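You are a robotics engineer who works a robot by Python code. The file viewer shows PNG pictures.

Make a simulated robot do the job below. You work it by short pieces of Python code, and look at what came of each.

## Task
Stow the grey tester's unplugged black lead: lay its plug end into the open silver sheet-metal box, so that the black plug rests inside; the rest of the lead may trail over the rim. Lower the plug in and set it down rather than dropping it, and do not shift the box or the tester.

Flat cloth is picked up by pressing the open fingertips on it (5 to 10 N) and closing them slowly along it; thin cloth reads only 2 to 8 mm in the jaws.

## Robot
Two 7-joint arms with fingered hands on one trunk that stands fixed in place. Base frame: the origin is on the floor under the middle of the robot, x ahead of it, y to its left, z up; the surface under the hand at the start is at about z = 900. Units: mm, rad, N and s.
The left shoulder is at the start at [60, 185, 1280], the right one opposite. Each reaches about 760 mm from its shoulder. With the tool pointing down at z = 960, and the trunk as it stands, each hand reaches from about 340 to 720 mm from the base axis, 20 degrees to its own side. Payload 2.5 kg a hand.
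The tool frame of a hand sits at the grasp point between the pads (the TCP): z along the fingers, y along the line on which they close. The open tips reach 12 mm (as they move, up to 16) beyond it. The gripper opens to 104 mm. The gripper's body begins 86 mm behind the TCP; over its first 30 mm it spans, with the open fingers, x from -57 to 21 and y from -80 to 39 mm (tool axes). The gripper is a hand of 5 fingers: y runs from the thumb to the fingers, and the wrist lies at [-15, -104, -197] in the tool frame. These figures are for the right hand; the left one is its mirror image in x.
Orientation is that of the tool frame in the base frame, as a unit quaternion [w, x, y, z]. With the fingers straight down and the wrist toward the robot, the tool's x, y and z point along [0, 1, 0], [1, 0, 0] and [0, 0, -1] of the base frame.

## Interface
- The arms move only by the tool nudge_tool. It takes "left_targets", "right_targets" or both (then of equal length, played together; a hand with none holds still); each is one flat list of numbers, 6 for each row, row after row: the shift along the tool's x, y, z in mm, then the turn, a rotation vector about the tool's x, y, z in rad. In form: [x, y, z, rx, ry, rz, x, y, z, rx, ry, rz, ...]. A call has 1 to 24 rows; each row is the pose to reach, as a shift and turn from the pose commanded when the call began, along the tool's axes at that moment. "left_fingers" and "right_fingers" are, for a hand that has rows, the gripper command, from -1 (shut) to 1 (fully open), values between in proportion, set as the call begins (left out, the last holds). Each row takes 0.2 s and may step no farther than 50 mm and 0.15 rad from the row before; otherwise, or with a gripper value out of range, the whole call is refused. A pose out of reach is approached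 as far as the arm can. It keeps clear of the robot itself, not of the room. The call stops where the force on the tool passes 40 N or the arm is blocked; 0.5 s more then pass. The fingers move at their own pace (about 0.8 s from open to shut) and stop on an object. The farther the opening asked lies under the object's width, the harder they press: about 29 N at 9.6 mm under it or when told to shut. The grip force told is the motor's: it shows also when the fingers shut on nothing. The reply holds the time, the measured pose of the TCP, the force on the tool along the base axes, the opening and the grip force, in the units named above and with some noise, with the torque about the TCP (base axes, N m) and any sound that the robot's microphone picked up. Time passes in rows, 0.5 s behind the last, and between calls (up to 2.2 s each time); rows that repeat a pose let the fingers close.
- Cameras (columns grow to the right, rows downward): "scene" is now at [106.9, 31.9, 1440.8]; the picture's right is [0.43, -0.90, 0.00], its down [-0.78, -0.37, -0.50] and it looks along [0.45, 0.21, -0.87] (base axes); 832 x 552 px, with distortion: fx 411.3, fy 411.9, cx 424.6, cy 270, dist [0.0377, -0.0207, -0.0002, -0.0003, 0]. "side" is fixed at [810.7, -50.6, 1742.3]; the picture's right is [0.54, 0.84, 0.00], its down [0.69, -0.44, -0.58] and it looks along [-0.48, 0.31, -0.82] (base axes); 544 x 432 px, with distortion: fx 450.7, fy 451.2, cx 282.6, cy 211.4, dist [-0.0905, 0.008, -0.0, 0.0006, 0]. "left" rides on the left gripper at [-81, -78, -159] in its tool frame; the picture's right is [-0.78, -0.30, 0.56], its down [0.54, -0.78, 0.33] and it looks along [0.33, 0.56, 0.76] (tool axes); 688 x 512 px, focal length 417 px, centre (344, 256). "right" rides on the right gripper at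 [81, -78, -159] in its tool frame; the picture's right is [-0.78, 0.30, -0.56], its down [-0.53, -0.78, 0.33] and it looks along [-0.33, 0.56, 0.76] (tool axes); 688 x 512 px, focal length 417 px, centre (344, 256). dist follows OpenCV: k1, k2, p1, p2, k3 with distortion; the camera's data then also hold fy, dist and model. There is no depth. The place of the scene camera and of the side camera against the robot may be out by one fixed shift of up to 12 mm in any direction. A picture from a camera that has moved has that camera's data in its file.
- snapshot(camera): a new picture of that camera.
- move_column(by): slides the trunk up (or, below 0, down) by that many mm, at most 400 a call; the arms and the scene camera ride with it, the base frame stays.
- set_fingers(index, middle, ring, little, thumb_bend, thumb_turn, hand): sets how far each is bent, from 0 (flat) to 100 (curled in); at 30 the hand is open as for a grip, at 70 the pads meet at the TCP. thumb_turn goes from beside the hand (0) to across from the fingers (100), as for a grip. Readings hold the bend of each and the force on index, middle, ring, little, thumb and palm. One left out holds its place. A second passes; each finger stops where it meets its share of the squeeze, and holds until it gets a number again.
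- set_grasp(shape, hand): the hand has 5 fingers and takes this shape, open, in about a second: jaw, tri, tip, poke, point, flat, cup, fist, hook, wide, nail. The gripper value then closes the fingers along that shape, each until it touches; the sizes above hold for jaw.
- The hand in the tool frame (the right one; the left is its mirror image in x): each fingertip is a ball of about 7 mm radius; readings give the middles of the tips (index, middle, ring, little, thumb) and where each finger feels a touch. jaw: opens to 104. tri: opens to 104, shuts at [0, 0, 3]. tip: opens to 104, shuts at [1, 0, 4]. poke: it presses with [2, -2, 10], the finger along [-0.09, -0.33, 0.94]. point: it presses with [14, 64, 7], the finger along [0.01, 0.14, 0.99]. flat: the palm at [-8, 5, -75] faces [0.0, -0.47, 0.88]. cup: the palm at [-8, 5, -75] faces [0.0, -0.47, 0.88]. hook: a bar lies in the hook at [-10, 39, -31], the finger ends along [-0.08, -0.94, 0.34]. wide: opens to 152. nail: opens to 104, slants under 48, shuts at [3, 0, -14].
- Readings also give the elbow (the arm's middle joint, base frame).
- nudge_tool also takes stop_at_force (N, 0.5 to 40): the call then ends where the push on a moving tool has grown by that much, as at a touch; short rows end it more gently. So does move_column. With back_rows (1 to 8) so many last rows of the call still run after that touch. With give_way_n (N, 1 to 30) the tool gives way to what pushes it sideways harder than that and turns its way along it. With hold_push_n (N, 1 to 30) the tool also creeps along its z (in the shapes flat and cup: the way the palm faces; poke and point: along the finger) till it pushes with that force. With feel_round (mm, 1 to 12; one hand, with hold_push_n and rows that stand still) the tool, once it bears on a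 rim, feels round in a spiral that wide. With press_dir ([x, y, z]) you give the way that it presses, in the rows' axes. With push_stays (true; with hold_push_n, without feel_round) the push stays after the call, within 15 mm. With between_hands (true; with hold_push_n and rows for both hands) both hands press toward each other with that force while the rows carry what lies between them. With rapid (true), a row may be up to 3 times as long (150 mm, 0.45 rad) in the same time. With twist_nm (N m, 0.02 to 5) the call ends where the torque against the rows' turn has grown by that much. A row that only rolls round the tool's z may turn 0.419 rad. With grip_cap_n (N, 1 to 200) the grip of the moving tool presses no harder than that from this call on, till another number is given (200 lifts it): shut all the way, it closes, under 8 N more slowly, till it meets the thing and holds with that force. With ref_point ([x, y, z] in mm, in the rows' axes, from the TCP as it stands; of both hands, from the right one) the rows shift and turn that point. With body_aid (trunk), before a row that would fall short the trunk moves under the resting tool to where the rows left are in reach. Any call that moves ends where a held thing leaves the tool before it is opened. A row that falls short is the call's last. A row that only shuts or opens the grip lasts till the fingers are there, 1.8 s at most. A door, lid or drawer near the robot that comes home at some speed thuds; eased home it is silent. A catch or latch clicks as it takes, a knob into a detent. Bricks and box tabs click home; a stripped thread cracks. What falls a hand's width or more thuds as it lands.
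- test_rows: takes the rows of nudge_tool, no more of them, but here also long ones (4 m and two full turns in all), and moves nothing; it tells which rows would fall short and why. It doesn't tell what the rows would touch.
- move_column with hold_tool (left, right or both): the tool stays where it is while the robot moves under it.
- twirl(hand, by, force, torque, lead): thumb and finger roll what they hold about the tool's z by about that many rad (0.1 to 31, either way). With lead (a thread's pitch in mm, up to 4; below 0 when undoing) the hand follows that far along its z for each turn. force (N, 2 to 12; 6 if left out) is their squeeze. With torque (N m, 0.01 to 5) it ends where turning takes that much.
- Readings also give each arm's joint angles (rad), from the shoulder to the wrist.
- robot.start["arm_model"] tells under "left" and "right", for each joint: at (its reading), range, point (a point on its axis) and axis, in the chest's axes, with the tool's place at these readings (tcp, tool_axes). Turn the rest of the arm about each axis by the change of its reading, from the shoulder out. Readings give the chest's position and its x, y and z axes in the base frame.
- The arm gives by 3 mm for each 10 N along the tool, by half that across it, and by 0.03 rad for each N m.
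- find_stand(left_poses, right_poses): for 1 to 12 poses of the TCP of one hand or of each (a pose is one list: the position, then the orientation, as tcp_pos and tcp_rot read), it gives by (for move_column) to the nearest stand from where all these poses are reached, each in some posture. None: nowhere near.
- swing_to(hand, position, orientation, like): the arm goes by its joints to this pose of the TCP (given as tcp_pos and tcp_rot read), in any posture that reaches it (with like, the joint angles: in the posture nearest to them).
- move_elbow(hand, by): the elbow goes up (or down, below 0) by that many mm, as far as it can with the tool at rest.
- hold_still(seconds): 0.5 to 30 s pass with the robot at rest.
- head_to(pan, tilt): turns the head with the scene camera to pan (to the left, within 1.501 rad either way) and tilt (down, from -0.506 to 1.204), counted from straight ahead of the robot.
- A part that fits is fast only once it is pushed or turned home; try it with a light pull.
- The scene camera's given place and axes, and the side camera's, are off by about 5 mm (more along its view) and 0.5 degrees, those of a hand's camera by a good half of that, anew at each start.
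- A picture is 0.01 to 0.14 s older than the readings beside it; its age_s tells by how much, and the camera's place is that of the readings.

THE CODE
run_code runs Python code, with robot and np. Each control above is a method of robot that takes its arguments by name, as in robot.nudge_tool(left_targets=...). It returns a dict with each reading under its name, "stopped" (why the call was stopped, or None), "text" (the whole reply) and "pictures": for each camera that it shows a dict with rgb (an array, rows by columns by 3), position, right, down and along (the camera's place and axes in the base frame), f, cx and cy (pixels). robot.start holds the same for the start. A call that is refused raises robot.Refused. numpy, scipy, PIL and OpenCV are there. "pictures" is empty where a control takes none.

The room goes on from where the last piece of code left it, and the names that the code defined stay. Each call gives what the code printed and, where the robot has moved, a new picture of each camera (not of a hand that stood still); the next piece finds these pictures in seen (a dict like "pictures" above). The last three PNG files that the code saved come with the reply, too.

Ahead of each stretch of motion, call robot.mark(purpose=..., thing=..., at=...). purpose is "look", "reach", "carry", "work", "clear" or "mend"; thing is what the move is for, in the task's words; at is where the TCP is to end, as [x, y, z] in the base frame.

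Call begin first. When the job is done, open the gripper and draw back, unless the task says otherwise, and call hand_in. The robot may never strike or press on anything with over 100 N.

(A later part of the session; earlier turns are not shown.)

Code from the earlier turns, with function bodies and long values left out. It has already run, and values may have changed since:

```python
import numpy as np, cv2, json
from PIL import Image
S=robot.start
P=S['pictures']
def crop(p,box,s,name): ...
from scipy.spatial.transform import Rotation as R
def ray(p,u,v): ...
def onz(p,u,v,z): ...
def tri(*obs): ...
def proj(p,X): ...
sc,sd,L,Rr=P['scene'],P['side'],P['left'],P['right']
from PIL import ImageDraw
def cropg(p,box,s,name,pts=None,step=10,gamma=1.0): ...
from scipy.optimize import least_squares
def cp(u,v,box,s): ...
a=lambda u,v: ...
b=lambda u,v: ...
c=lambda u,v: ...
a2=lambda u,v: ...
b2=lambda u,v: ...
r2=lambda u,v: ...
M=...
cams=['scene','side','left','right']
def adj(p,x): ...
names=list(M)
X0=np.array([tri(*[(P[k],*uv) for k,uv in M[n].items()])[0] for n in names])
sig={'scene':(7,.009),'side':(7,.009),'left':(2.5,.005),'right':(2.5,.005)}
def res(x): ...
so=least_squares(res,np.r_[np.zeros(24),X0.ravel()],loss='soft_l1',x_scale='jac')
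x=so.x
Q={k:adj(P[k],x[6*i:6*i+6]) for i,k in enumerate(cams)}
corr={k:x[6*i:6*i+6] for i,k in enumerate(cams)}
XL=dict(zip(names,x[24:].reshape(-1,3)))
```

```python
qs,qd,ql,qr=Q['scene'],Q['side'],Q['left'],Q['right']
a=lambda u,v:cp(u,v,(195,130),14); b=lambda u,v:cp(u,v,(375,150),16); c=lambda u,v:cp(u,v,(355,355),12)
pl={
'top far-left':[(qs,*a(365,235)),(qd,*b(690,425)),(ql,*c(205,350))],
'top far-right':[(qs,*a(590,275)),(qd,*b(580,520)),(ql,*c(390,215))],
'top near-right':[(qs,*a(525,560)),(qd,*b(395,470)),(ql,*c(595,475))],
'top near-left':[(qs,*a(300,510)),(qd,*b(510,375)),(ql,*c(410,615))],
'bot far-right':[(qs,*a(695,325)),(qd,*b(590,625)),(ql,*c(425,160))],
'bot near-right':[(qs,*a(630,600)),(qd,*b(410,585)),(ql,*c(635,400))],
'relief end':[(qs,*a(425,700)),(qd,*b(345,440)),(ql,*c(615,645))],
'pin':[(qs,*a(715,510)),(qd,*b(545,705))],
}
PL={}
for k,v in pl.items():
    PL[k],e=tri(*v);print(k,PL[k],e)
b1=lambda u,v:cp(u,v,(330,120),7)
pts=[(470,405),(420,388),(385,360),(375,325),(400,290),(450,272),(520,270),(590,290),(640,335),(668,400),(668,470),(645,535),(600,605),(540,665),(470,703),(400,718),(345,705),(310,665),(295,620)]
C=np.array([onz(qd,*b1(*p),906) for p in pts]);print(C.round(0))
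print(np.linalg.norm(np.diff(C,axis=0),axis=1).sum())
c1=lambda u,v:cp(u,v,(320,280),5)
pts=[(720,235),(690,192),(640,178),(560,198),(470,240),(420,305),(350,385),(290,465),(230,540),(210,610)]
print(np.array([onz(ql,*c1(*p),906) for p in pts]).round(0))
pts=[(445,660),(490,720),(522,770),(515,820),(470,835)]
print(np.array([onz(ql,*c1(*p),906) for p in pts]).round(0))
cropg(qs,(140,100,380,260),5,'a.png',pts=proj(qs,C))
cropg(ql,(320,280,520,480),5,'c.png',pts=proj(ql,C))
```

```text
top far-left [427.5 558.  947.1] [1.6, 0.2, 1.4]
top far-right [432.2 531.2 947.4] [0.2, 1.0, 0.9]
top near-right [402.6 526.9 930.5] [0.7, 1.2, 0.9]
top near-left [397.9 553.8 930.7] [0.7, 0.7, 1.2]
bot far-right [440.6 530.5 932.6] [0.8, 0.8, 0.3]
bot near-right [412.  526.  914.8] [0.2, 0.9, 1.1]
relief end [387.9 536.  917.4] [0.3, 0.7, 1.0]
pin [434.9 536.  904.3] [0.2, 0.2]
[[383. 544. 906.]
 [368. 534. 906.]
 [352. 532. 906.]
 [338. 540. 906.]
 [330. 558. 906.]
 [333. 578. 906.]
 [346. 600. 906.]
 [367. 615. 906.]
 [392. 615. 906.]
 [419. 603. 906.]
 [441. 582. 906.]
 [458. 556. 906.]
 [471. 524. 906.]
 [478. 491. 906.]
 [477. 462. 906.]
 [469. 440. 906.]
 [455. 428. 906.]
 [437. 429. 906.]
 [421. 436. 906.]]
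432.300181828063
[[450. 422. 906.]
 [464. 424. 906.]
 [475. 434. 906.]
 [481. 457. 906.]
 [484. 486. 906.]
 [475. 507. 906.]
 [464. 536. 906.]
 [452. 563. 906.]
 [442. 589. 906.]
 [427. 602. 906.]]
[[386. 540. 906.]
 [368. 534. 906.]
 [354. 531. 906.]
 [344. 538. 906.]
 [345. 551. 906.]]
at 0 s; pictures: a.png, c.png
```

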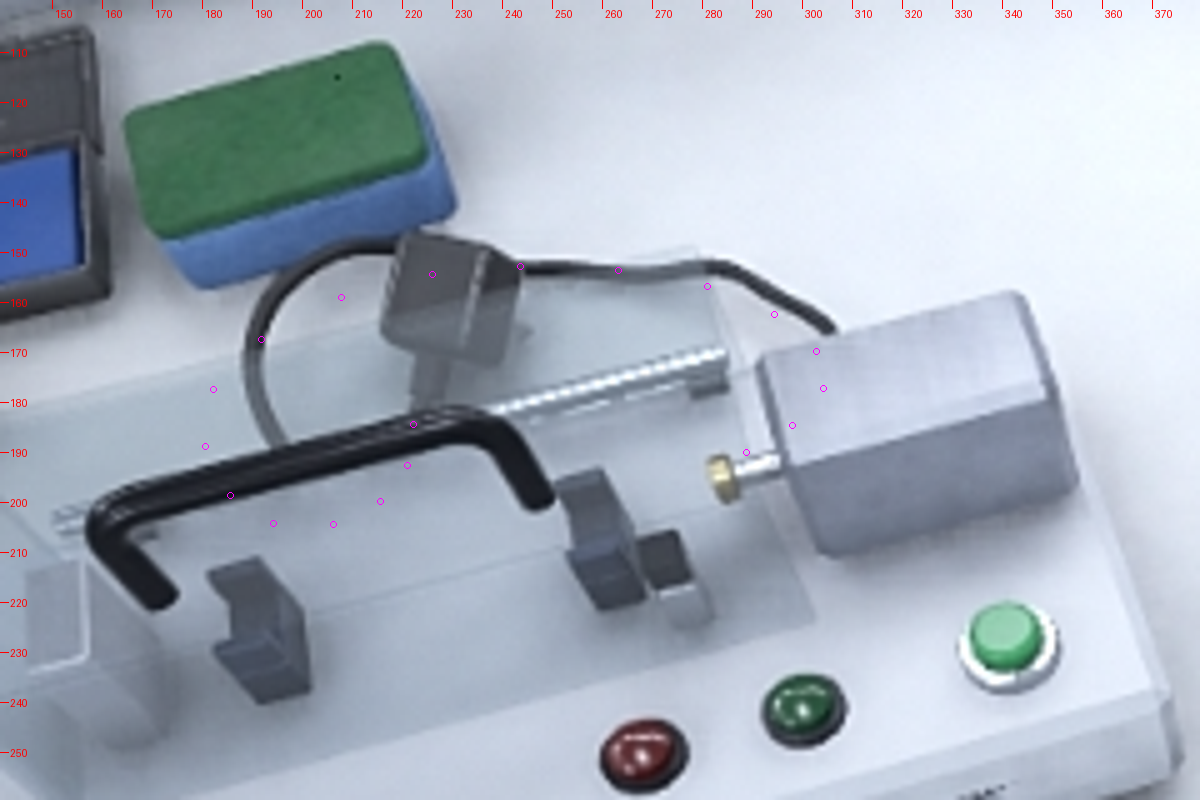

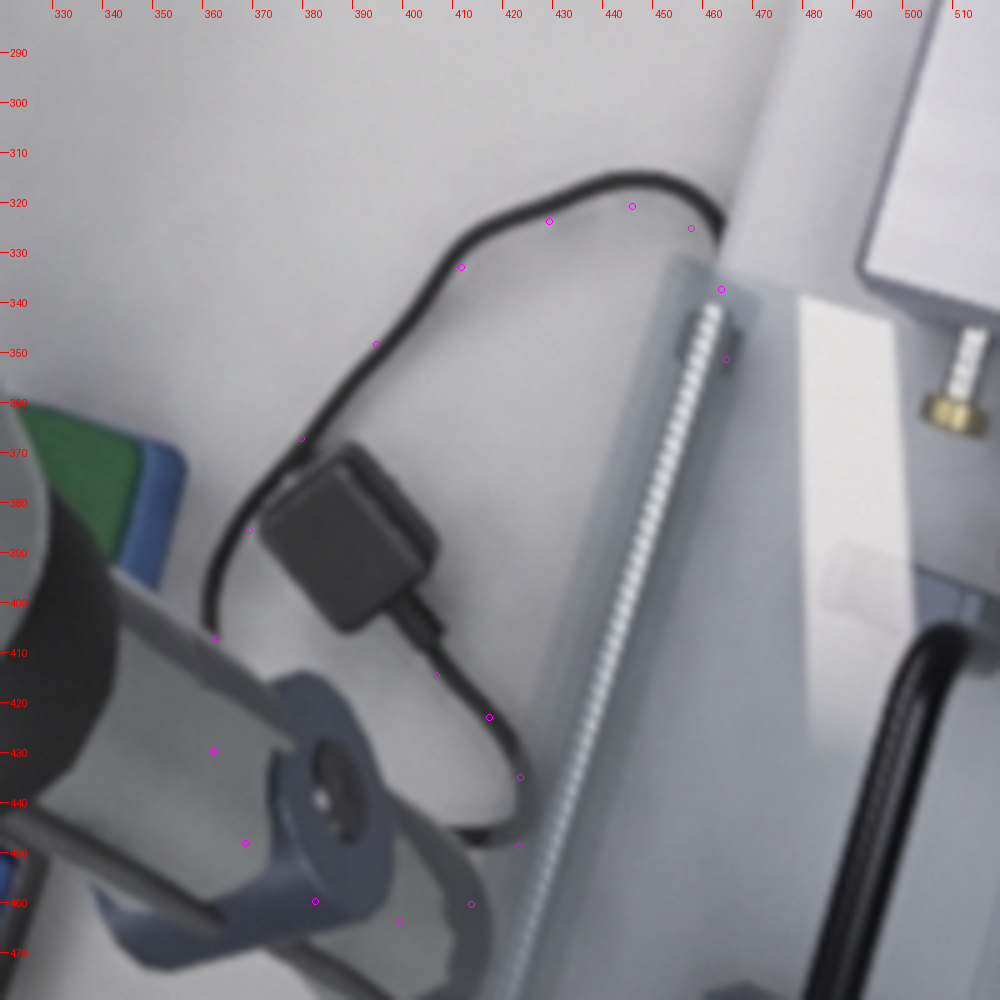

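```python
from scipy.interpolate import splprep,splev
def dense(pts,n=400):
    t,u=splprep(np.array(pts,float).T,s=0,k=3);return np.array(splev(np.linspace(0,1,n),t)).T
a1=lambda u,v:cp(u,v,(140,100),5)
sdp=[b1(*p) for p in [(470,405),(420,388),(385,360),(375,325),(400,290),(450,272),(520,270),(590,290),(640,335),(668,400),(668,470),(645,535),(600,605),(540,665),(470,703),(400,718),(345,705),(310,665),(295,620)]]
scp=dense([a1(*p) for p in [(280,445),(258,400),(254,345),(275,290),(320,255),(375,243),(450,252),(530,267),(620,273),(700,266),(745,274),(790,300),(832,330)]])
lp=np.vstack([dense([c1(*p) for p in [(720,235),(690,192),(640,178),(560,198),(470,240),(420,305),(350,385),(290,465),(230,540),(210,610)]]),dense([c1(*p) for p in [(445,660),(490,720),(522,770),(515,820),(470,835)]])])
for uv in sdp:
    zs=np.arange(895,965,.5);X=np.array([onz(qd,*uv,z) for z in zs])
    d1=np.linalg.norm(proj(qs,X)[:,None]-scp[None],axis=2).min(1)
    d2=np.linalg.norm(proj(ql,X)[:,None]-lp[None],axis=2).min(1)
    print(X[d1.argmin()].round(0),d1.min().round(1),X[d2.argmin()].round(0),d2.min().round(1))
a=lambda u,v:cp(u,v,(110,130),4); b=lambda u,v:cp(u,v,(245,90),5); c=lambda u,v:cp(u,v,(400,250),4)
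print('cover back right top',tri((qs,*a(676,77)),(ql,*c(220,325))))
print('cover back left top',tri((qs,*a(68,222)),(qd,*b(665,128))))
print('cover front left top',tri((qs,*a(66,442)),(qd,*b(462,97))))
print('handle',tri((qs,*a(490,215)),(qd,*b(456,290)),(ql,*c(415,660))))
print('sponge',tri((qs,*a1(428,160)),(qd,*b1(775,470)),(ql,*c1(140,445))))
for k in('scene','left','side'):
    Image.fromarray(P[k]['rgb']).resize((P[k]['rgb'].shape[1]*2,P[k]['rgb'].shape[0]*2),Image.BICUBIC).save(k+'.png')
```

```text
[413. 502. 965.] 2.7 [386. 541. 910.] 1.9
[399. 493. 964.] 10.5 [368. 535. 906.] 0.1
[384. 491. 964.] 18.3 [348. 537. 898.] 0.0
[346. 529. 921.] 17.4 [354. 520. 934.] 0.0
[344. 540. 930.] 6.9 [342. 543. 926.] 0.5
[349. 558. 932.] 0.1 [347. 560. 930.] 14.9
[364. 575. 938.] 0.1 [379. 554. 964.] 26.0
[387. 584. 944.] 0.3 [398. 568. 964.] 8.9
[388. 621. 900.] 0.0 [414. 580. 950.] 1.2
[430. 585. 930.] 0.1 [427. 589. 924.] 0.0
[446. 574. 916.] 0.2 [444. 578. 912.] 0.1
[458. 556. 906.] 0.0 [456. 559. 902.] 0.1
[470. 525. 905.] 0.0 [469. 526. 903.] 0.1
[481. 486. 914.] 0.1 [480. 487. 912.] 0.1
[480. 457. 914.] 0.1 [479. 458. 912.] 0.2
[473. 434. 916.] 0.1 [473. 434. 915.] 0.1
[464. 417. 926.] 4.4 [460. 421. 918.] 0.2
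[453. 408. 942.] 2.7 [446. 418. 925.] 0.1
[445. 406. 957.] 0.1 [438. 415. 942.] 0.0
cover back right top (array([ 413.6,  410. , 1014.5]), [0.3, 0.3])
cover back left top (array([ 272.1,  554.1, 1013.7]), [0.2, 0.2])
cover front left top (array([ 205. ,  486.3, 1015.2]), [0.8, 0.8])
handle (array([ 318.4,  398.4, 1041. ]), [4.2, 5.0, 1.2])
sponge (array([470.8, 594.8, 928.6]), [0.3, 0.1, 0.3])
at 0 s; pictures: scene.png, left.png, side.png
```

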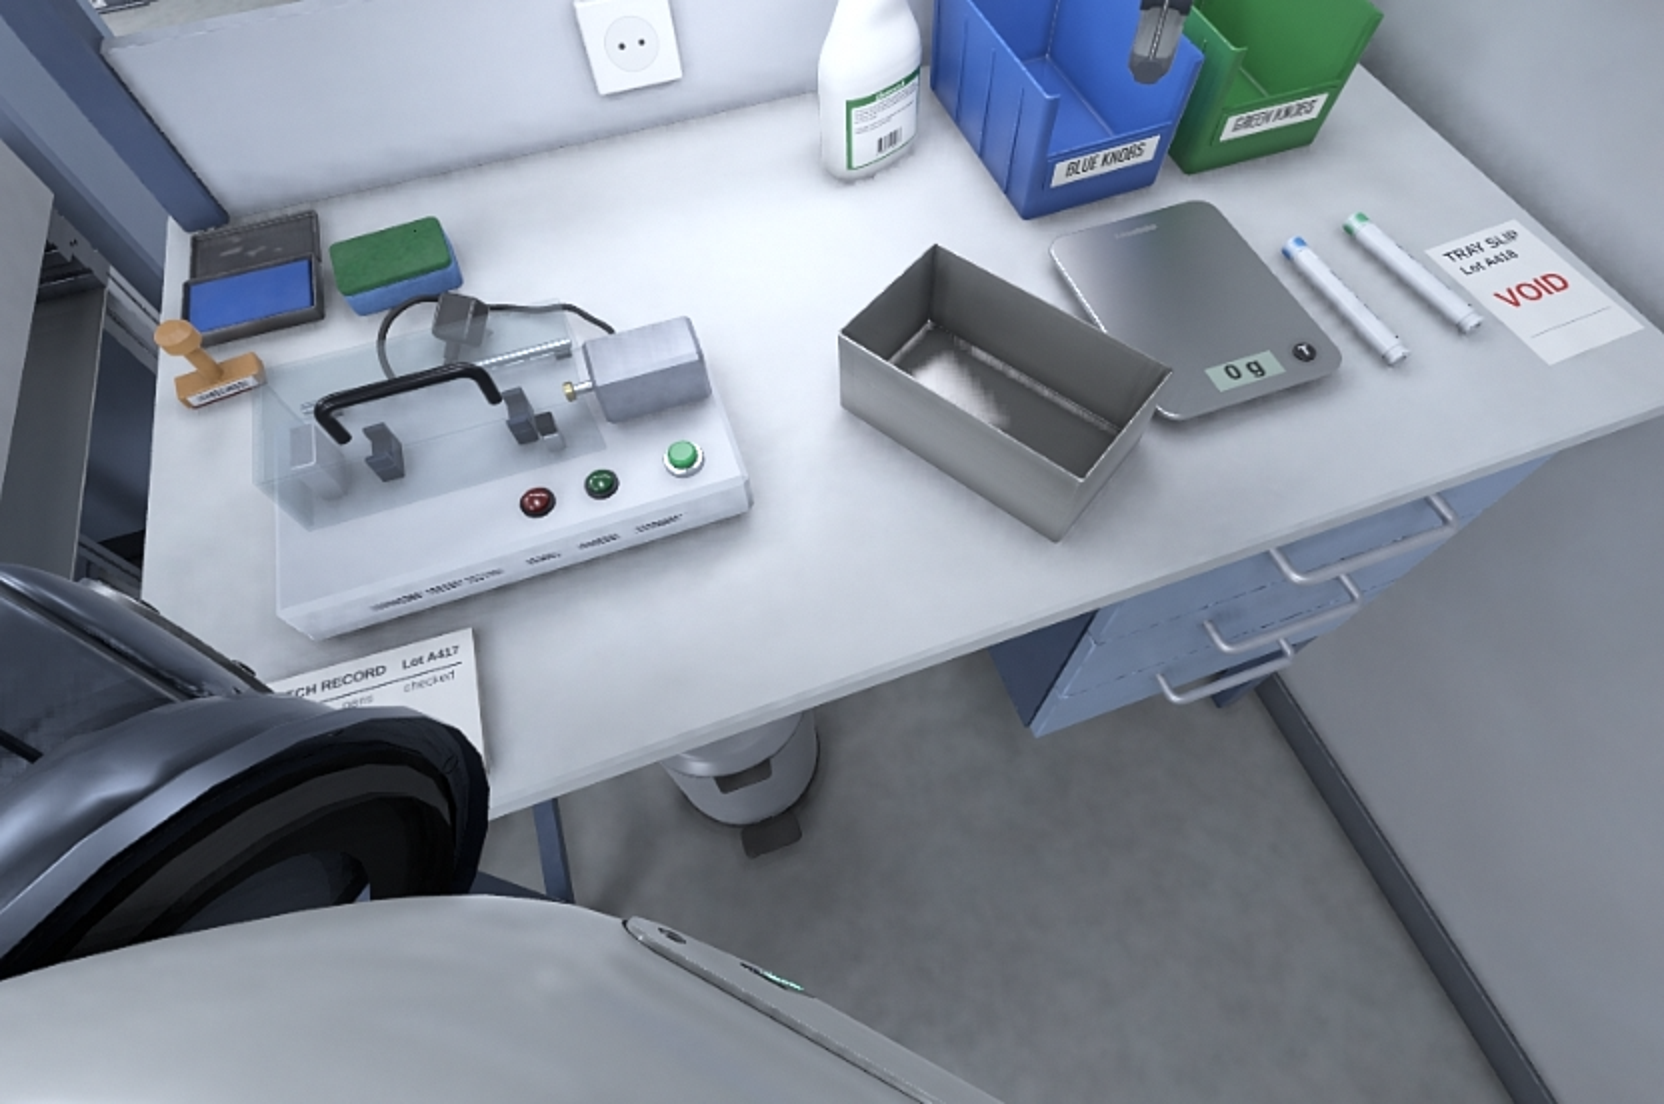

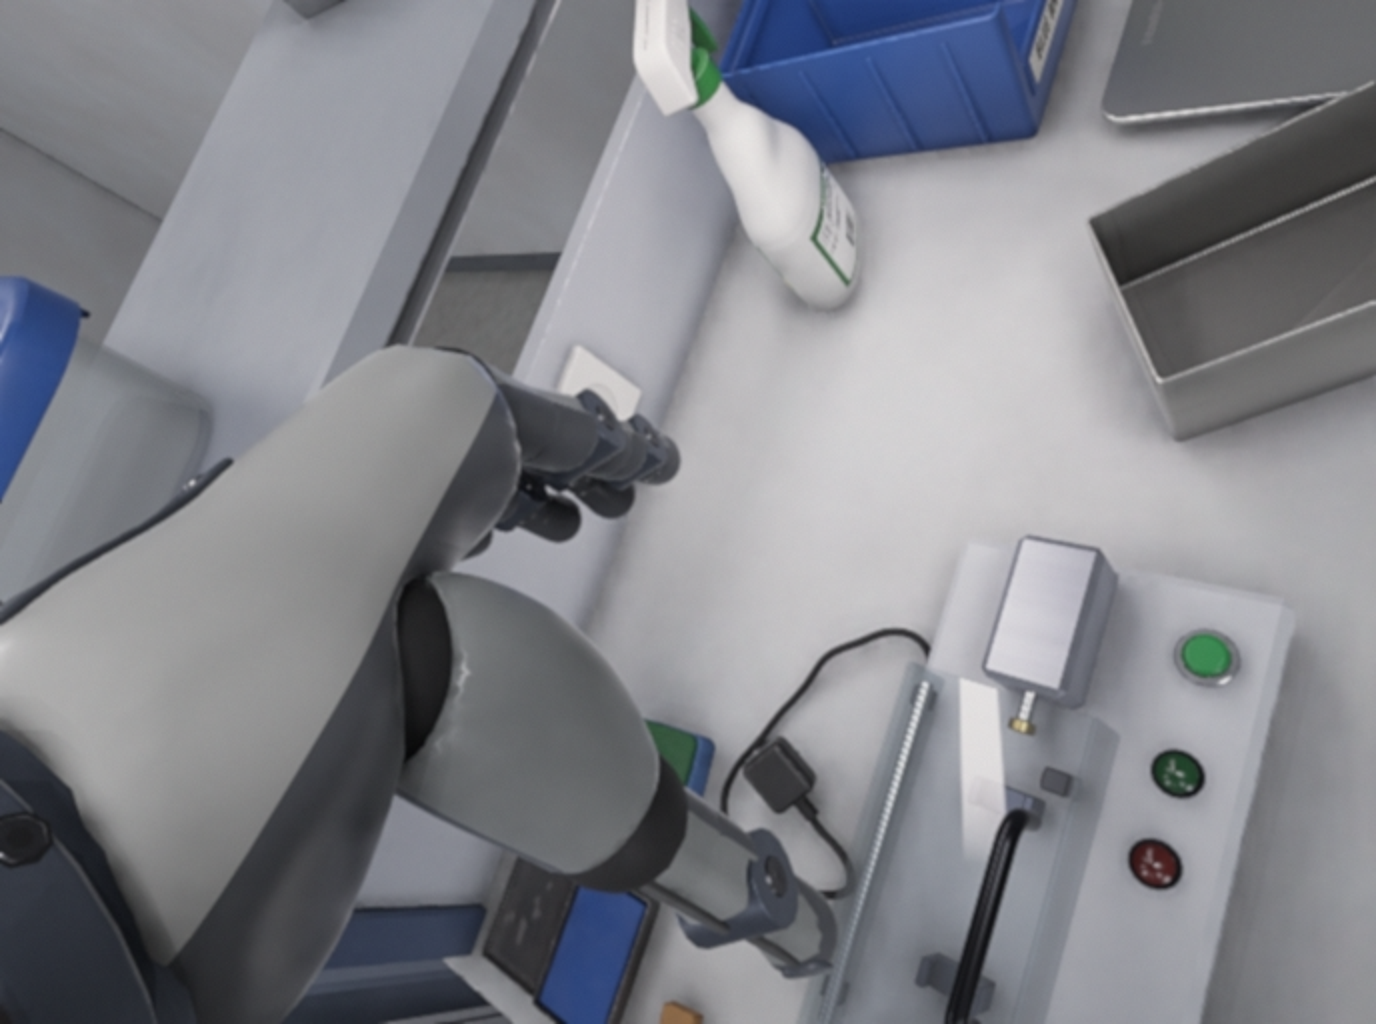

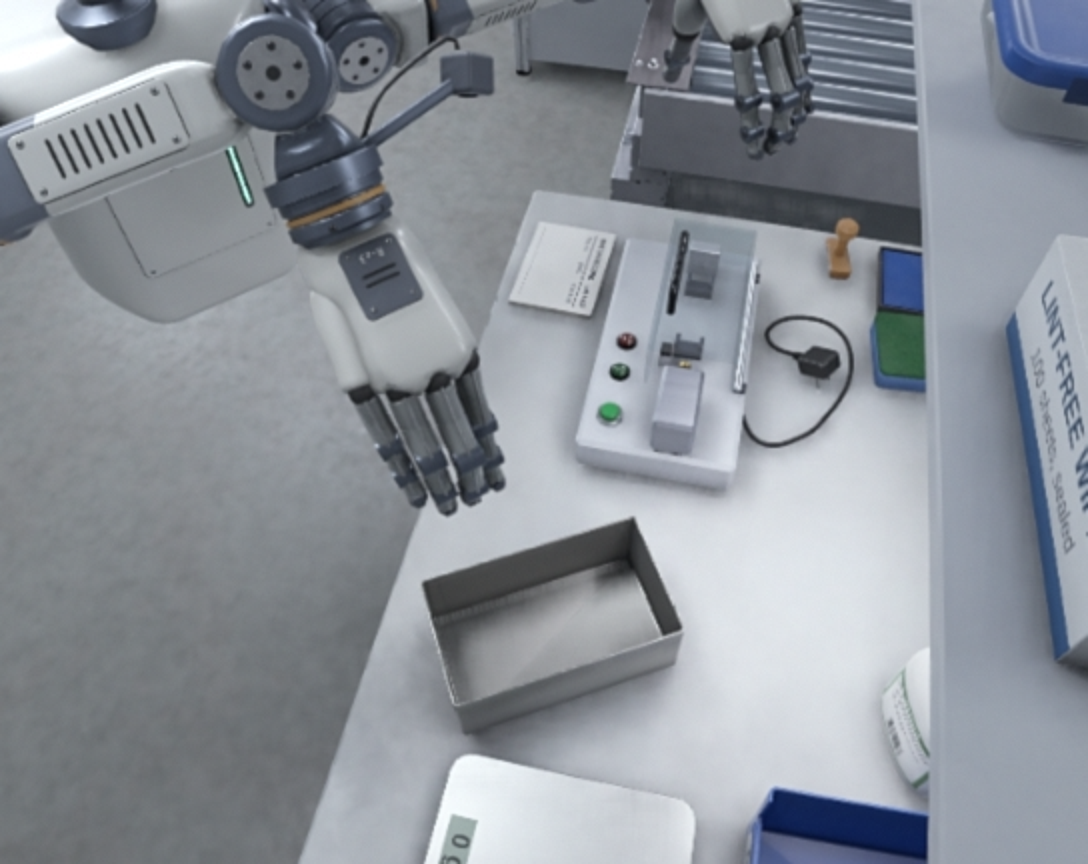

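```python
def plane(p,uv1,uv2):
    o,r1=ray(p,*uv1);_,r2=ray(p,*uv2);n=np.cross(r1,r2);n/=np.linalg.norm(n);return n,n@o
def isect(p1,p2,ys):
    return [np.linalg.solve(np.array([p1[0],p2[0],[0,1,0]]),[p1[1],p2[1],y]).round(0) for y in ys]
print('shelf top edge',isect(plane(qd,(463,50),(471,400)),plane(ql,(245,0),(163,192)),[100,300,500]))
print('shelf low edge',isect(plane(qd,(458,20),(465,420)),plane(ql,(267,5),(193,172)),[100,300,500]))
print('wall foot',onz(qs,120,108,902),onz(qs,400,48,902))
print('bottle',tri((qs,436,80),(ql,414,140)), onz(qs,430,90,902))
AM=S['arm_model']
def fk(side,q,chest=np.array([0.8,1.1,1280.0]),allp=False):
    m=AM[side];T=np.eye(4);pts=[]
    for i in range(7):
        p=np.array(m['point'][i]);ax=np.array(m['axis'][i]);ax=ax/np.linalg.norm(ax)
        pts.append(T[:3,:3]@p+T[:3,3]+chest)
        Rm=R.from_rotvec(ax*(q[i]-m['at'][i])).as_matrix()
        Ti=np.eye(4);Ti[:3,:3]=Rm;Ti[:3,3]=p-Rm@p
        T=T@Ti
    pos=T[:3,:3]@np.array(m['tcp'])+T[:3,3]+chest
    Rt=T[:3,:3]@np.array(m['tool_axes']).T
    return (pos,Rt,np.array(pts)) if allp else (pos,Rt)
def Rdown(yaw):
    t=np.radians(yaw);y=np.array([np.cos(t),np.sin(t),0]);z=np.array([0,0,-1.]);return np.stack([np.cross(y,z),y,z],1)
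def quat(Rm):
    q=R.from_matrix(Rm).as_quat();return [q[3],q[0],q[1],q[2]]
def Rq(q): return R.from_quat([q[1],q[2],q[3],q[0]]).as_matrix()
def ik(side,pos,Rm,q0,w=0.02,chest=np.array([0.8,1.1,1280.0])):
    rg=np.array(AM[side]['range'])
    def f(q):
        p,Rt=fk(side,q,chest);return np.r_[(p-pos)/10,R.from_matrix(Rt@Rm.T).as_rotvec()*20,w*(q-q0)]
    s=least_squares(f,np.clip(q0,rg[:,0]+.03,rg[:,1]-.03),bounds=(rg[:,0]+.02,rg[:,1]-.02))
    return s.x,np.linalg.norm(s.fun[:6])
q=np.array(S['left_joint angles'])
def path(q,p0,y0,p1,y1,n=12,pr=True):
    for t in np.linspace(0,1,n+1)[1:]:
        p=np.array(p0)*(1-t)+np.array(p1)*t;y=y0*(1-t)+y1*t
        q,e=ik('left',p,Rdown(y),q,w=.3)
        if pr: print(p.round(0),round(y),q.round(2),round(e,2),fk('left',q,allp=True)[2][[3,5]].round(0).tolist())
    return q
qg=path(q,[342,393,1286],0,[419,542,931],99)
print();q1=path(qg,[419,542,1060],99,[530,130,1060],-104,n=14)
print();q1=path(qg,[419,542,1060],99,[530,130,1060],76,n=6)
```

```text
shelf top edge [array([ 865.,  100., 1320.]), array([ 668.,  300., 1314.]), array([ 472.,  500., 1309.])]
shelf low edge [array([ 870.,  100., 1293.]), array([ 670.,  300., 1295.]), array([ 470.,  500., 1296.])]
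wall foot [454.72413624 845.45372625 902.        ] [851.41152401 446.2180829  902.        ]
bottle (array([809. , 347.5, 876.6]), [8.0, 8.0]) [755.59525603 330.63792981 902.        ]
[ 348.  405. 1256.] 8 [-0.15  1.46  0.97  1.94  1.47 -1.78  0.38] 0.0 [[70.0, 456.0, 1265.0], [243.0, 405.0, 1454.0]]
[ 355.  418. 1227.] 16 [-0.2   1.4   0.93  1.99  1.34 -1.76  0.49] 0.0 [[66.0, 455.0, 1247.0], [250.0, 403.0, 1424.0]]
[ 361.  430. 1197.] 25 [-0.25  1.35  0.89  2.03  1.2  -1.73  0.6 ] 0.0 [[62.0, 453.0, 1233.0], [260.0, 400.0, 1395.0]]
[ 368.  443. 1168.] 33 [-0.29  1.32  0.82  2.04  1.08 -1.69  0.73] 0.0 [[58.0, 451.0, 1225.0], [272.0, 398.0, 1365.0]]
[ 374.  455. 1138.] 41 [-0.34  1.31  0.74  2.03  0.97 -1.64  0.89] 0.0 [[57.0, 451.0, 1223.0], [286.0, 397.0, 1335.0]]
[ 380.  468. 1108.] 50 [-0.37  1.34  0.62  1.99  0.89 -1.59  1.06] 0.0 [[58.0, 452.0, 1228.0], [301.0, 398.0, 1306.0]]
[ 387.  480. 1079.] 58 [-0.39  1.42  0.48  1.93  0.85 -1.51  1.28] 0.0 [[65.0, 455.0, 1245.0], [318.0, 400.0, 1276.0]]
[ 393.  492. 1049.] 66 [-0.53  1.6   0.39  1.84  0.9  -1.38  1.55] 0.01 [[84.0, 456.0, 1284.0], [337.0, 403.0, 1247.0]]
[ 400.  505. 1020.] 74 [-0.76  1.78  0.4   1.72  0.99 -1.25  1.79] 0.01 [[118.0, 449.0, 1313.0], [357.0, 408.0, 1217.0]]
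[406. 517. 990.] 82 [-0.98  1.92  0.44  1.58  1.08 -1.16  1.96] 0.0 [[155.0, 437.0, 1321.0], [378.0, 416.0, 1187.0]]
[413. 530. 961.] 91 [-1.13  2.1   0.37  1.4   1.26 -1.04  2.1 ] 0.01 [[198.0, 416.0, 1324.0], [399.0, 425.0, 1158.0]]
[419. 542. 931.] 99 [-1.13  2.35  0.    1.33  1.61 -0.75  2.22] 2.03 [[241.0, 378.0, 1342.0], [398.0, 436.0, 1143.0]]

[ 427.  513. 1060.] 84 [-0.69  2.4  -0.11  1.54  1.62 -0.88  1.92] 0.0 [[202.0, 370.0, 1420.0], [402.0, 410.0, 1257.0]]
[ 435.  483. 1060.] 70 [-0.61  2.4  -0.13  1.68  1.47 -0.77  1.88] 0.0 [[190.0, 371.0, 1430.0], [385.0, 390.0, 1257.0]]
[ 443.  454. 1060.] 55 [-0.56  2.39 -0.14  1.78  1.33 -0.66  1.82] 0.0 [[181.0, 373.0, 1435.0], [371.0, 376.0, 1257.0]]
[ 451.  424. 1060.] 41 [-0.52  2.37 -0.15  1.84  1.23 -0.54  1.71] 0.0 [[173.0, 376.0, 1437.0], [362.0, 367.0, 1257.0]]
[ 459.  395. 1060.] 27 [-0.51  2.38 -0.15  1.87  1.17 -0.41  1.56] 0.0 [[172.0, 375.0, 1439.0], [358.0, 362.0, 1257.0]]
[ 467.  365. 1060.] 12 [-0.53  2.45 -0.18  1.87  1.18 -0.19  1.42] 0.01 [[183.0, 361.0, 1447.0], [361.0, 358.0, 1257.0]]
[ 474.  336. 1060.] -2 [-0.59  2.55 -0.2   1.84  0.92  0.04  1.56] 0.09 [[199.0, 341.0, 1454.0], [370.0, 355.0, 1257.0]]
[ 482.  307. 1060.] -17 [-0.63  2.55 -0.14  1.77  0.61  0.19  1.69] 0.02 [[208.0, 340.0, 1447.0], [387.0, 351.0, 1257.0]]
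[ 490.  277. 1060.] -31 [-0.7   2.55 -0.05  1.68  0.46  0.35  1.66] 0.0 [[220.0, 339.0, 1437.0], [409.0, 344.0, 1257.0]]
[ 498.  248. 1060.] -46 [-0.8   2.55  0.07  1.57  0.31  0.51  1.63] 0.0 [[235.0, 336.0, 1423.0], [436.0, 333.0, 1257.0]]
[ 506.  218. 1060.] -60 [-0.91  2.55  0.24  1.42  0.14  0.68  1.61] 0.01 [[252.0, 334.0, 1403.0], [468.0, 317.0, 1257.0]]
[ 514.  189. 1060.] -75 [-1.08  2.55  0.49  1.24 -0.08  0.88  1.61] 0.01 [[271.0, 330.0, 1373.0], [501.0, 294.0, 1257.0]]
[ 522.  159. 1060.] -89 [-1.13  2.55  0.65  1.23 -0.22  0.96  1.53] 1.91 [[276.0, 328.0, 1363.0], [509.0, 268.0, 1263.0]]
[ 530.  130. 1060.] -104 [-1.13  2.55  0.73  1.29 -0.3   0.98  1.41] 4.64 [[276.0, 327.0, 1365.0], [505.0, 244.0, 1270.0]]

[ 438.  473. 1060.] 95 [-0.79  2.49  0.02  1.51  1.74 -1.05  2.1 ] 0.0 [[227.0, 350.0, 1417.0], [432.0, 368.0, 1257.0]]
[ 456.  405. 1060.] 91 [-0.83  2.55  0.2   1.59  1.69 -1.15  2.22] 0.0 [[241.0, 334.0, 1418.0], [443.0, 300.0, 1257.0]]
[ 474.  336. 1060.] 88 [-0.96  2.55  0.5   1.6   1.59 -1.34  2.31] 0.01 [[258.0, 330.0, 1398.0], [455.0, 232.0, 1257.0]]
[ 493.  267. 1060.] 84 [-1.13  2.55  0.84  1.6   1.46 -1.53  2.36] 0.73 [[276.0, 325.0, 1366.0], [459.0, 172.0, 1261.0]]
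[ 512.  199. 1060.] 80 [-1.13  2.55  0.94  1.69  1.43 -1.48  2.39] 4.16 [[276.0, 324.0, 1368.0], [440.0, 144.0, 1274.0]]
[ 530.  130. 1060.] 76 [-1.13  2.55  1.    1.76  1.41 -1.39  2.41] 7.94 [[276.0, 324.0, 1369.0], [425.0, 127.0, 1284.0]]
at 0 s; pictures: none, as the robot has not moved
```

```python
def rows(p0,R0,poses):
    out=[]
    for p,Rm in poses:
        out+=list(R0.T@(np.array(p,float)-p0))+list(R.from_matrix(R0.T@Rm).as_rotvec())
    return [float(v) for v in out]
def cur(st,h): return np.array(st[h+'_tcp_pos'],float),Rq(st[h+'_tcp_rot'])
lp0,lR0=cur(S,'left');rp0,rR0=cur(S,'right')
for yf in (45,30,76):
    Ls=[([380,467,1130],Rdown(50)),([419,542,1010],Rdown(99)),([419,542,931],Rdown(99)),([419,542,1020],Rdown(99)),([500,380,1065],Rdown(70)),([529,123,1050],Rdown(yf)),([529,123,934],Rdown(yf)),([529,123,1080],Rdown(yf))]
    Rs=[([440,-90,1250],Rdown(0))]+[([400,-230,1230],Rdown(0))]*7
    t=robot.test_rows(left_targets=rows(lp0,lR0,Ls),right_targets=rows(rp0,rR0,Rs))
    print(yf,t['text'])
print(robot.find_stand(left_poses=[[419,542,931]+quat(Rdown(99)),[529,123,934]+quat(Rdown(45))]))
```

```text
45 every row is in reach
left fingertips at the last pose, as now bent (base frame): [[574.0, 159.0, 1076.0], [562.0, 172.0, 1075.0], [551.0, 185.0, 1079.0], [538.0, 193.0, 1098.0], [487.0, 81.0, 1077.0]]
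right fingertips at the last pose, as now bent (base frame): [[457.0, -224.0, 1228.0], [458.0, -241.0, 1227.0], [458.0, -258.0, 1231.0], [456.0, -273.0, 1250.0], [340.0, -230.0, 1229.0]]
30 every row is in reach
left fingertips at the last pose, as now bent (base frame): [[582.0, 146.0, 1076.0], [574.0, 162.0, 1075.0], [566.0, 177.0, 1079.0], [556.0, 188.0, 1098.0], [477.0, 93.0, 1077.0]]
right fingertips at the last pose, as now bent (base frame): [[457.0, -224.0, 1228.0], [458.0, -241.0, 1227.0], [458.0, -258.0, 1231.0], [456.0, -273.0, 1250.0], [340.0, -230.0, 1229.0]]
76 every row is in reach
left fingertips at the last pose, as now bent (base frame): [[548.0, 177.0, 1076.0], [532.0, 182.0, 1075.0], [516.0, 188.0, 1079.0], [501.0, 188.0, 1098.0], [514.0, 65.0, 1077.0]]
right fingertips at the last pose, as now bent (base frame): [[457.0, -224.0, 1228.0], [458.0, -241.0, 1227.0], [458.0, -258.0, 1231.0], [456.0, -273.0, 1250.0], [340.0, -230.0, 1229.0]]
{'stopped': None, 'text': 'by: 0.0', 'by': 0.0, 'pictures': {}}
at 0 s; pictures: scene, side
```

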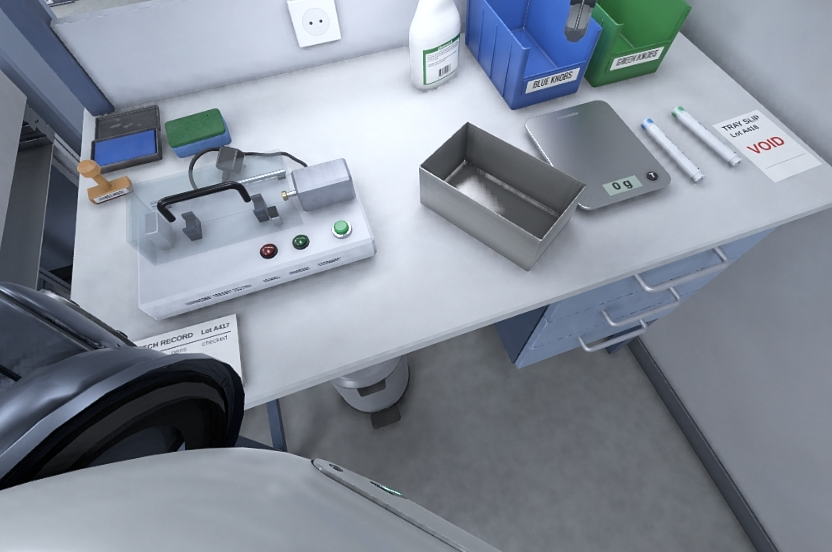

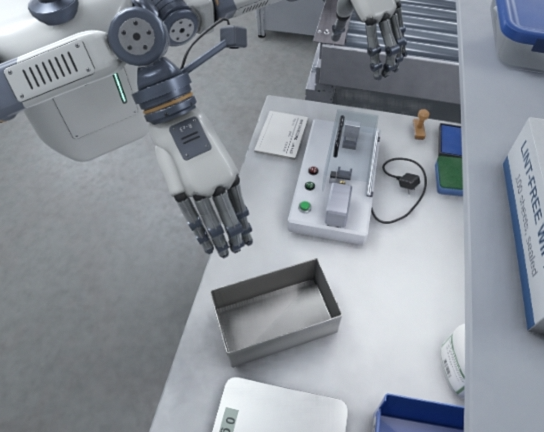

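```python
def ease(n,r=0.25):
    t=(np.arange(n)+.5)/n;v=np.minimum(1,np.minimum(t,1-t)/r);s=np.cumsum(v);return s/s[-1]
def bez(ps,t):
    ps=[np.array(p,float) for p in ps]
    while len(ps)>1: ps=[a*(1-t)+b*t for a,b in zip(ps[:-1],ps[1:])]
    return ps[0]
def show(r,h='left'):
    print(r['text'])
robot.mark(purpose='reach',thing='black plug',at=[419,542,1000])
r=robot.set_grasp(shape='tri',hand='left')
print(r['left_fingertips'],r['left_bend'],r['left_opening'])
lp0,lR0=cur(r,'left');rp0,rR0=cur(r,'right')
ts=ease(17)
Ls=[(bez([lp0,[380,470,1150],[419,542,1075],[419,542,1000]],t),Rdown(99*t)) for t in ts]
Rs=[(rp0+(np.array([420,-210,1240])-rp0)*t,Rdown(0)) for t in ts]
lr,rr=rows(lp0,lR0,Ls),rows(rp0,rR0,Rs)
t=robot.test_rows(left_targets=lr,right_targets=rr);print(t['text'])
if 'every row' in t['text']:
    r=robot.nudge_tool(left_targets=lr,right_targets=rr,left_fingers=-0.05);show(r)
```

```text
[[-7.4, 58.4, 3.0], [8.7, 59.8, 3.5], [25.3, -8.2, -50.4], [37.3, -8.0, -55.9], [0.4, -59.1, 2.0]] [31.0, 30.0, 92.0, 92.0, 30.0, 97.0] 102.3
every row is in reach
left fingertips at the last pose, as now bent (base frame): [[418.0, 600.0, 996.0], [401.0, 598.0, 995.0], [395.0, 530.0, 1050.0], [384.0, 527.0, 1055.0], [428.0, 483.0, 997.0]]
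right fingertips at the last pose, as now bent (base frame): [[477.0, -204.0, 1238.0], [478.0, -221.0, 1237.0], [478.0, -238.0, 1241.0], [476.0, -253.0, 1260.0], [360.0, -210.0, 1239.0]]
time_s: 4.8
left_tcp_pos: [419.8, 541.4, 998.7]
left_tcp_rot: [0.0, -0.075, 0.997, 0.0]
left_force: [0.5, 0.4, 0.2]
left_torque: [0.03, -0.03, 0.02]
left_opening: 49.1
left_grip_force: 0.0
left_shape: tri
left_bend: [52.0, 51.0, 95.0, 96.0, 52.0, 100.0]
left_finger forces: [0.0, 0.1, 0.1, 0.1, 0.0, 0.0]
left_fingertips: [[-7.9, 30.6, 4.1], [9.2, 32.8, 4.1], [24.6, -7.6, -55.2], [35.5, -8.0, -60.8], [0.4, -32.4, 3.3]]
left_joint angles: [-1.084, 2.121, 0.415, 1.299, 1.384, -1.176, 2.037]
left_elbow: [199.0, 410.7, 1329.9]
right_tcp_pos: [419.1, -209.2, 1240.8]
right_tcp_rot: [0.0, 0.707, 0.707, 0.0]
right_force: [0.1, 0.8, -0.2]
right_torque: [0.01, 0.02, -0.01]
right_opening: 103.5
right_grip_force: 0.0
right_shape: jaw
right_bend: [30.0, 30.0, 30.0, 30.0, 30.0, 97.0]
right_finger forces: [0.1, 0.0, 0.0, 0.0, 0.0, 0.1]
right_fingertips: [[6.4, 58.6, 3.2], [-10.8, 58.9, 3.7], [-27.8, 58.7, 0.9], [-42.9, 57.0, -19.2], [-0.1, -59.0, 1.4]]
right_joint angles: [2.03, 1.14, -1.459, 2.08, -1.667, 1.559, -2.204]
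right_elbow: [176.7, -423.0, 1341.5]
left joints allow a turn about the tool's z of: [2.269, -0.175]
right joints allow a turn about the tool's z of: [2.269, -0.524]
trunk travel left (down, up): [-675.0, 265.0]
chest position: [0.8, 1.1, 1279.0]
chest axes: [[1.0, 0.0, 0.0], [0.0, 1.0, 0.0], [0.0, 0.0, 1.0]]
head pan, tilt: [0.445, 1.051]
at 5 s; pictures: scene, right, left, side
```

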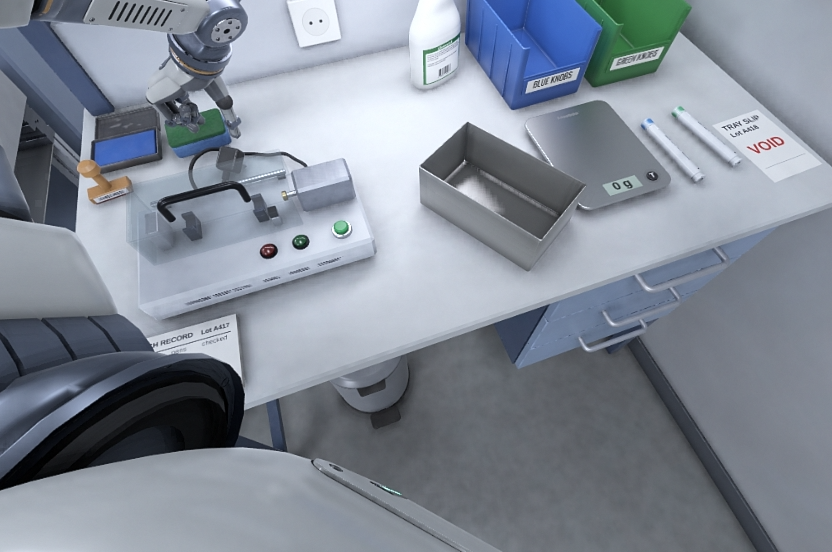

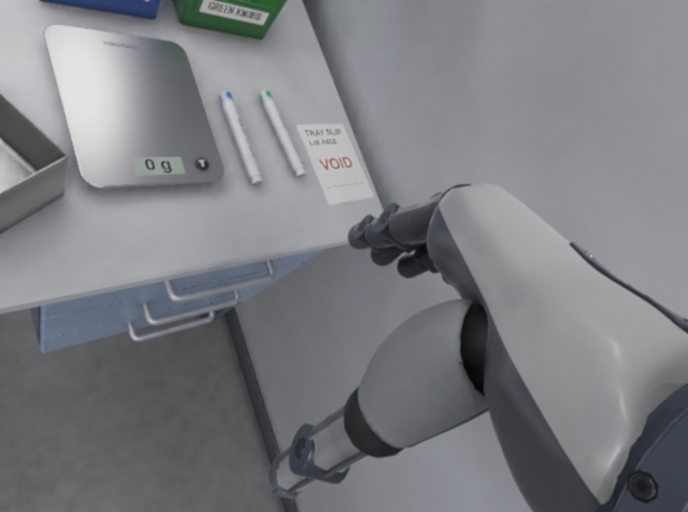

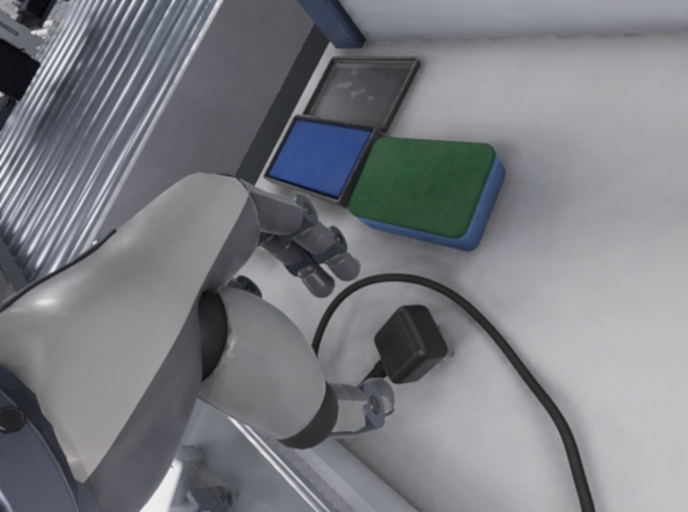

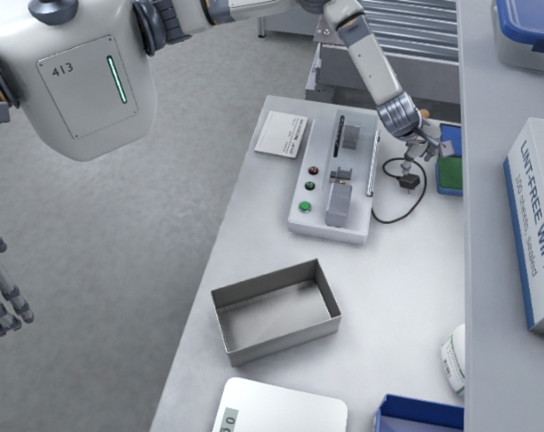

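```python
L2=seen['left']
pts=np.array(list(PL.values()))
cropg(L2,(340,265,490,415),7,'a.png',pts=proj(L2,pts),gamma=0.55)
lp0,lR0=cur(r,'left')
tips=lp0+np.array(r['left_fingertips'])@lR0.T
cropg(adj(seen['scene'],corr['scene']),(140,60,290,190),7,'b.png',pts=proj(adj(seen['scene'],corr['scene']),tips),gamma=.7)
cropg(adj(seen['side'],corr['side']),(370,110,470,210),10,'c.png',pts=proj(adj(seen['side'],corr['side']),tips),gamma=.7)
print(proj(L2,tips))
for yf in (45,30):
    Ls=[([419,542,931],Rdown(99)),([419,542,1020],Rdown(99)),([500,380,1065],Rdown(70)),([529,123,1050],Rdown(yf)),([529,123,934],Rdown(yf)),([529,123,1080],Rdown(yf))]
    print(robot.test_rows(left_targets=rows(lp0,lR0,Ls))['text'])
```

```text
[[350.26611454 268.15904636]
 [323.30559473 282.00927439]
 [225.74619341 346.3980585 ]
 [194.03020843 358.45641661]
 [378.89896182 395.50975185]]
left hand would fall short: row 1, 4, 5, 6 (row 1: joint 1 at its end (1 is at the shoulder); short by 24.0 mm and 0.0 rad; another posture of the arm reaches the last pose; with body_aid the robot looks for a place from which the rows are in reach)
left fingertips at the last pose, as now bent (base frame): [[558.0, 140.0, 1076.0], [547.0, 153.0, 1076.0], [508.0, 137.0, 1135.0], [500.0, 144.0, 1141.0], [507.0, 100.0, 1078.0]]
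left hand would fall short: row 1, 4, 5, 6 (row 1: joint 1 at its end (1 is at the shoulder); short by 24.0 mm and 0.0 rad; another posture of the arm reaches the last pose; with body_aid the robot looks for a place from which the rows are in reach)
left fingertips at the last pose, as now bent (base frame): [[561.0, 133.0, 1076.0], [554.0, 148.0, 1076.0], [512.0, 142.0, 1135.0], [506.0, 151.0, 1141.0], [502.0, 107.0, 1078.0]]
at 5 s; pictures: scene, side, a.png, b.png, c.png
```

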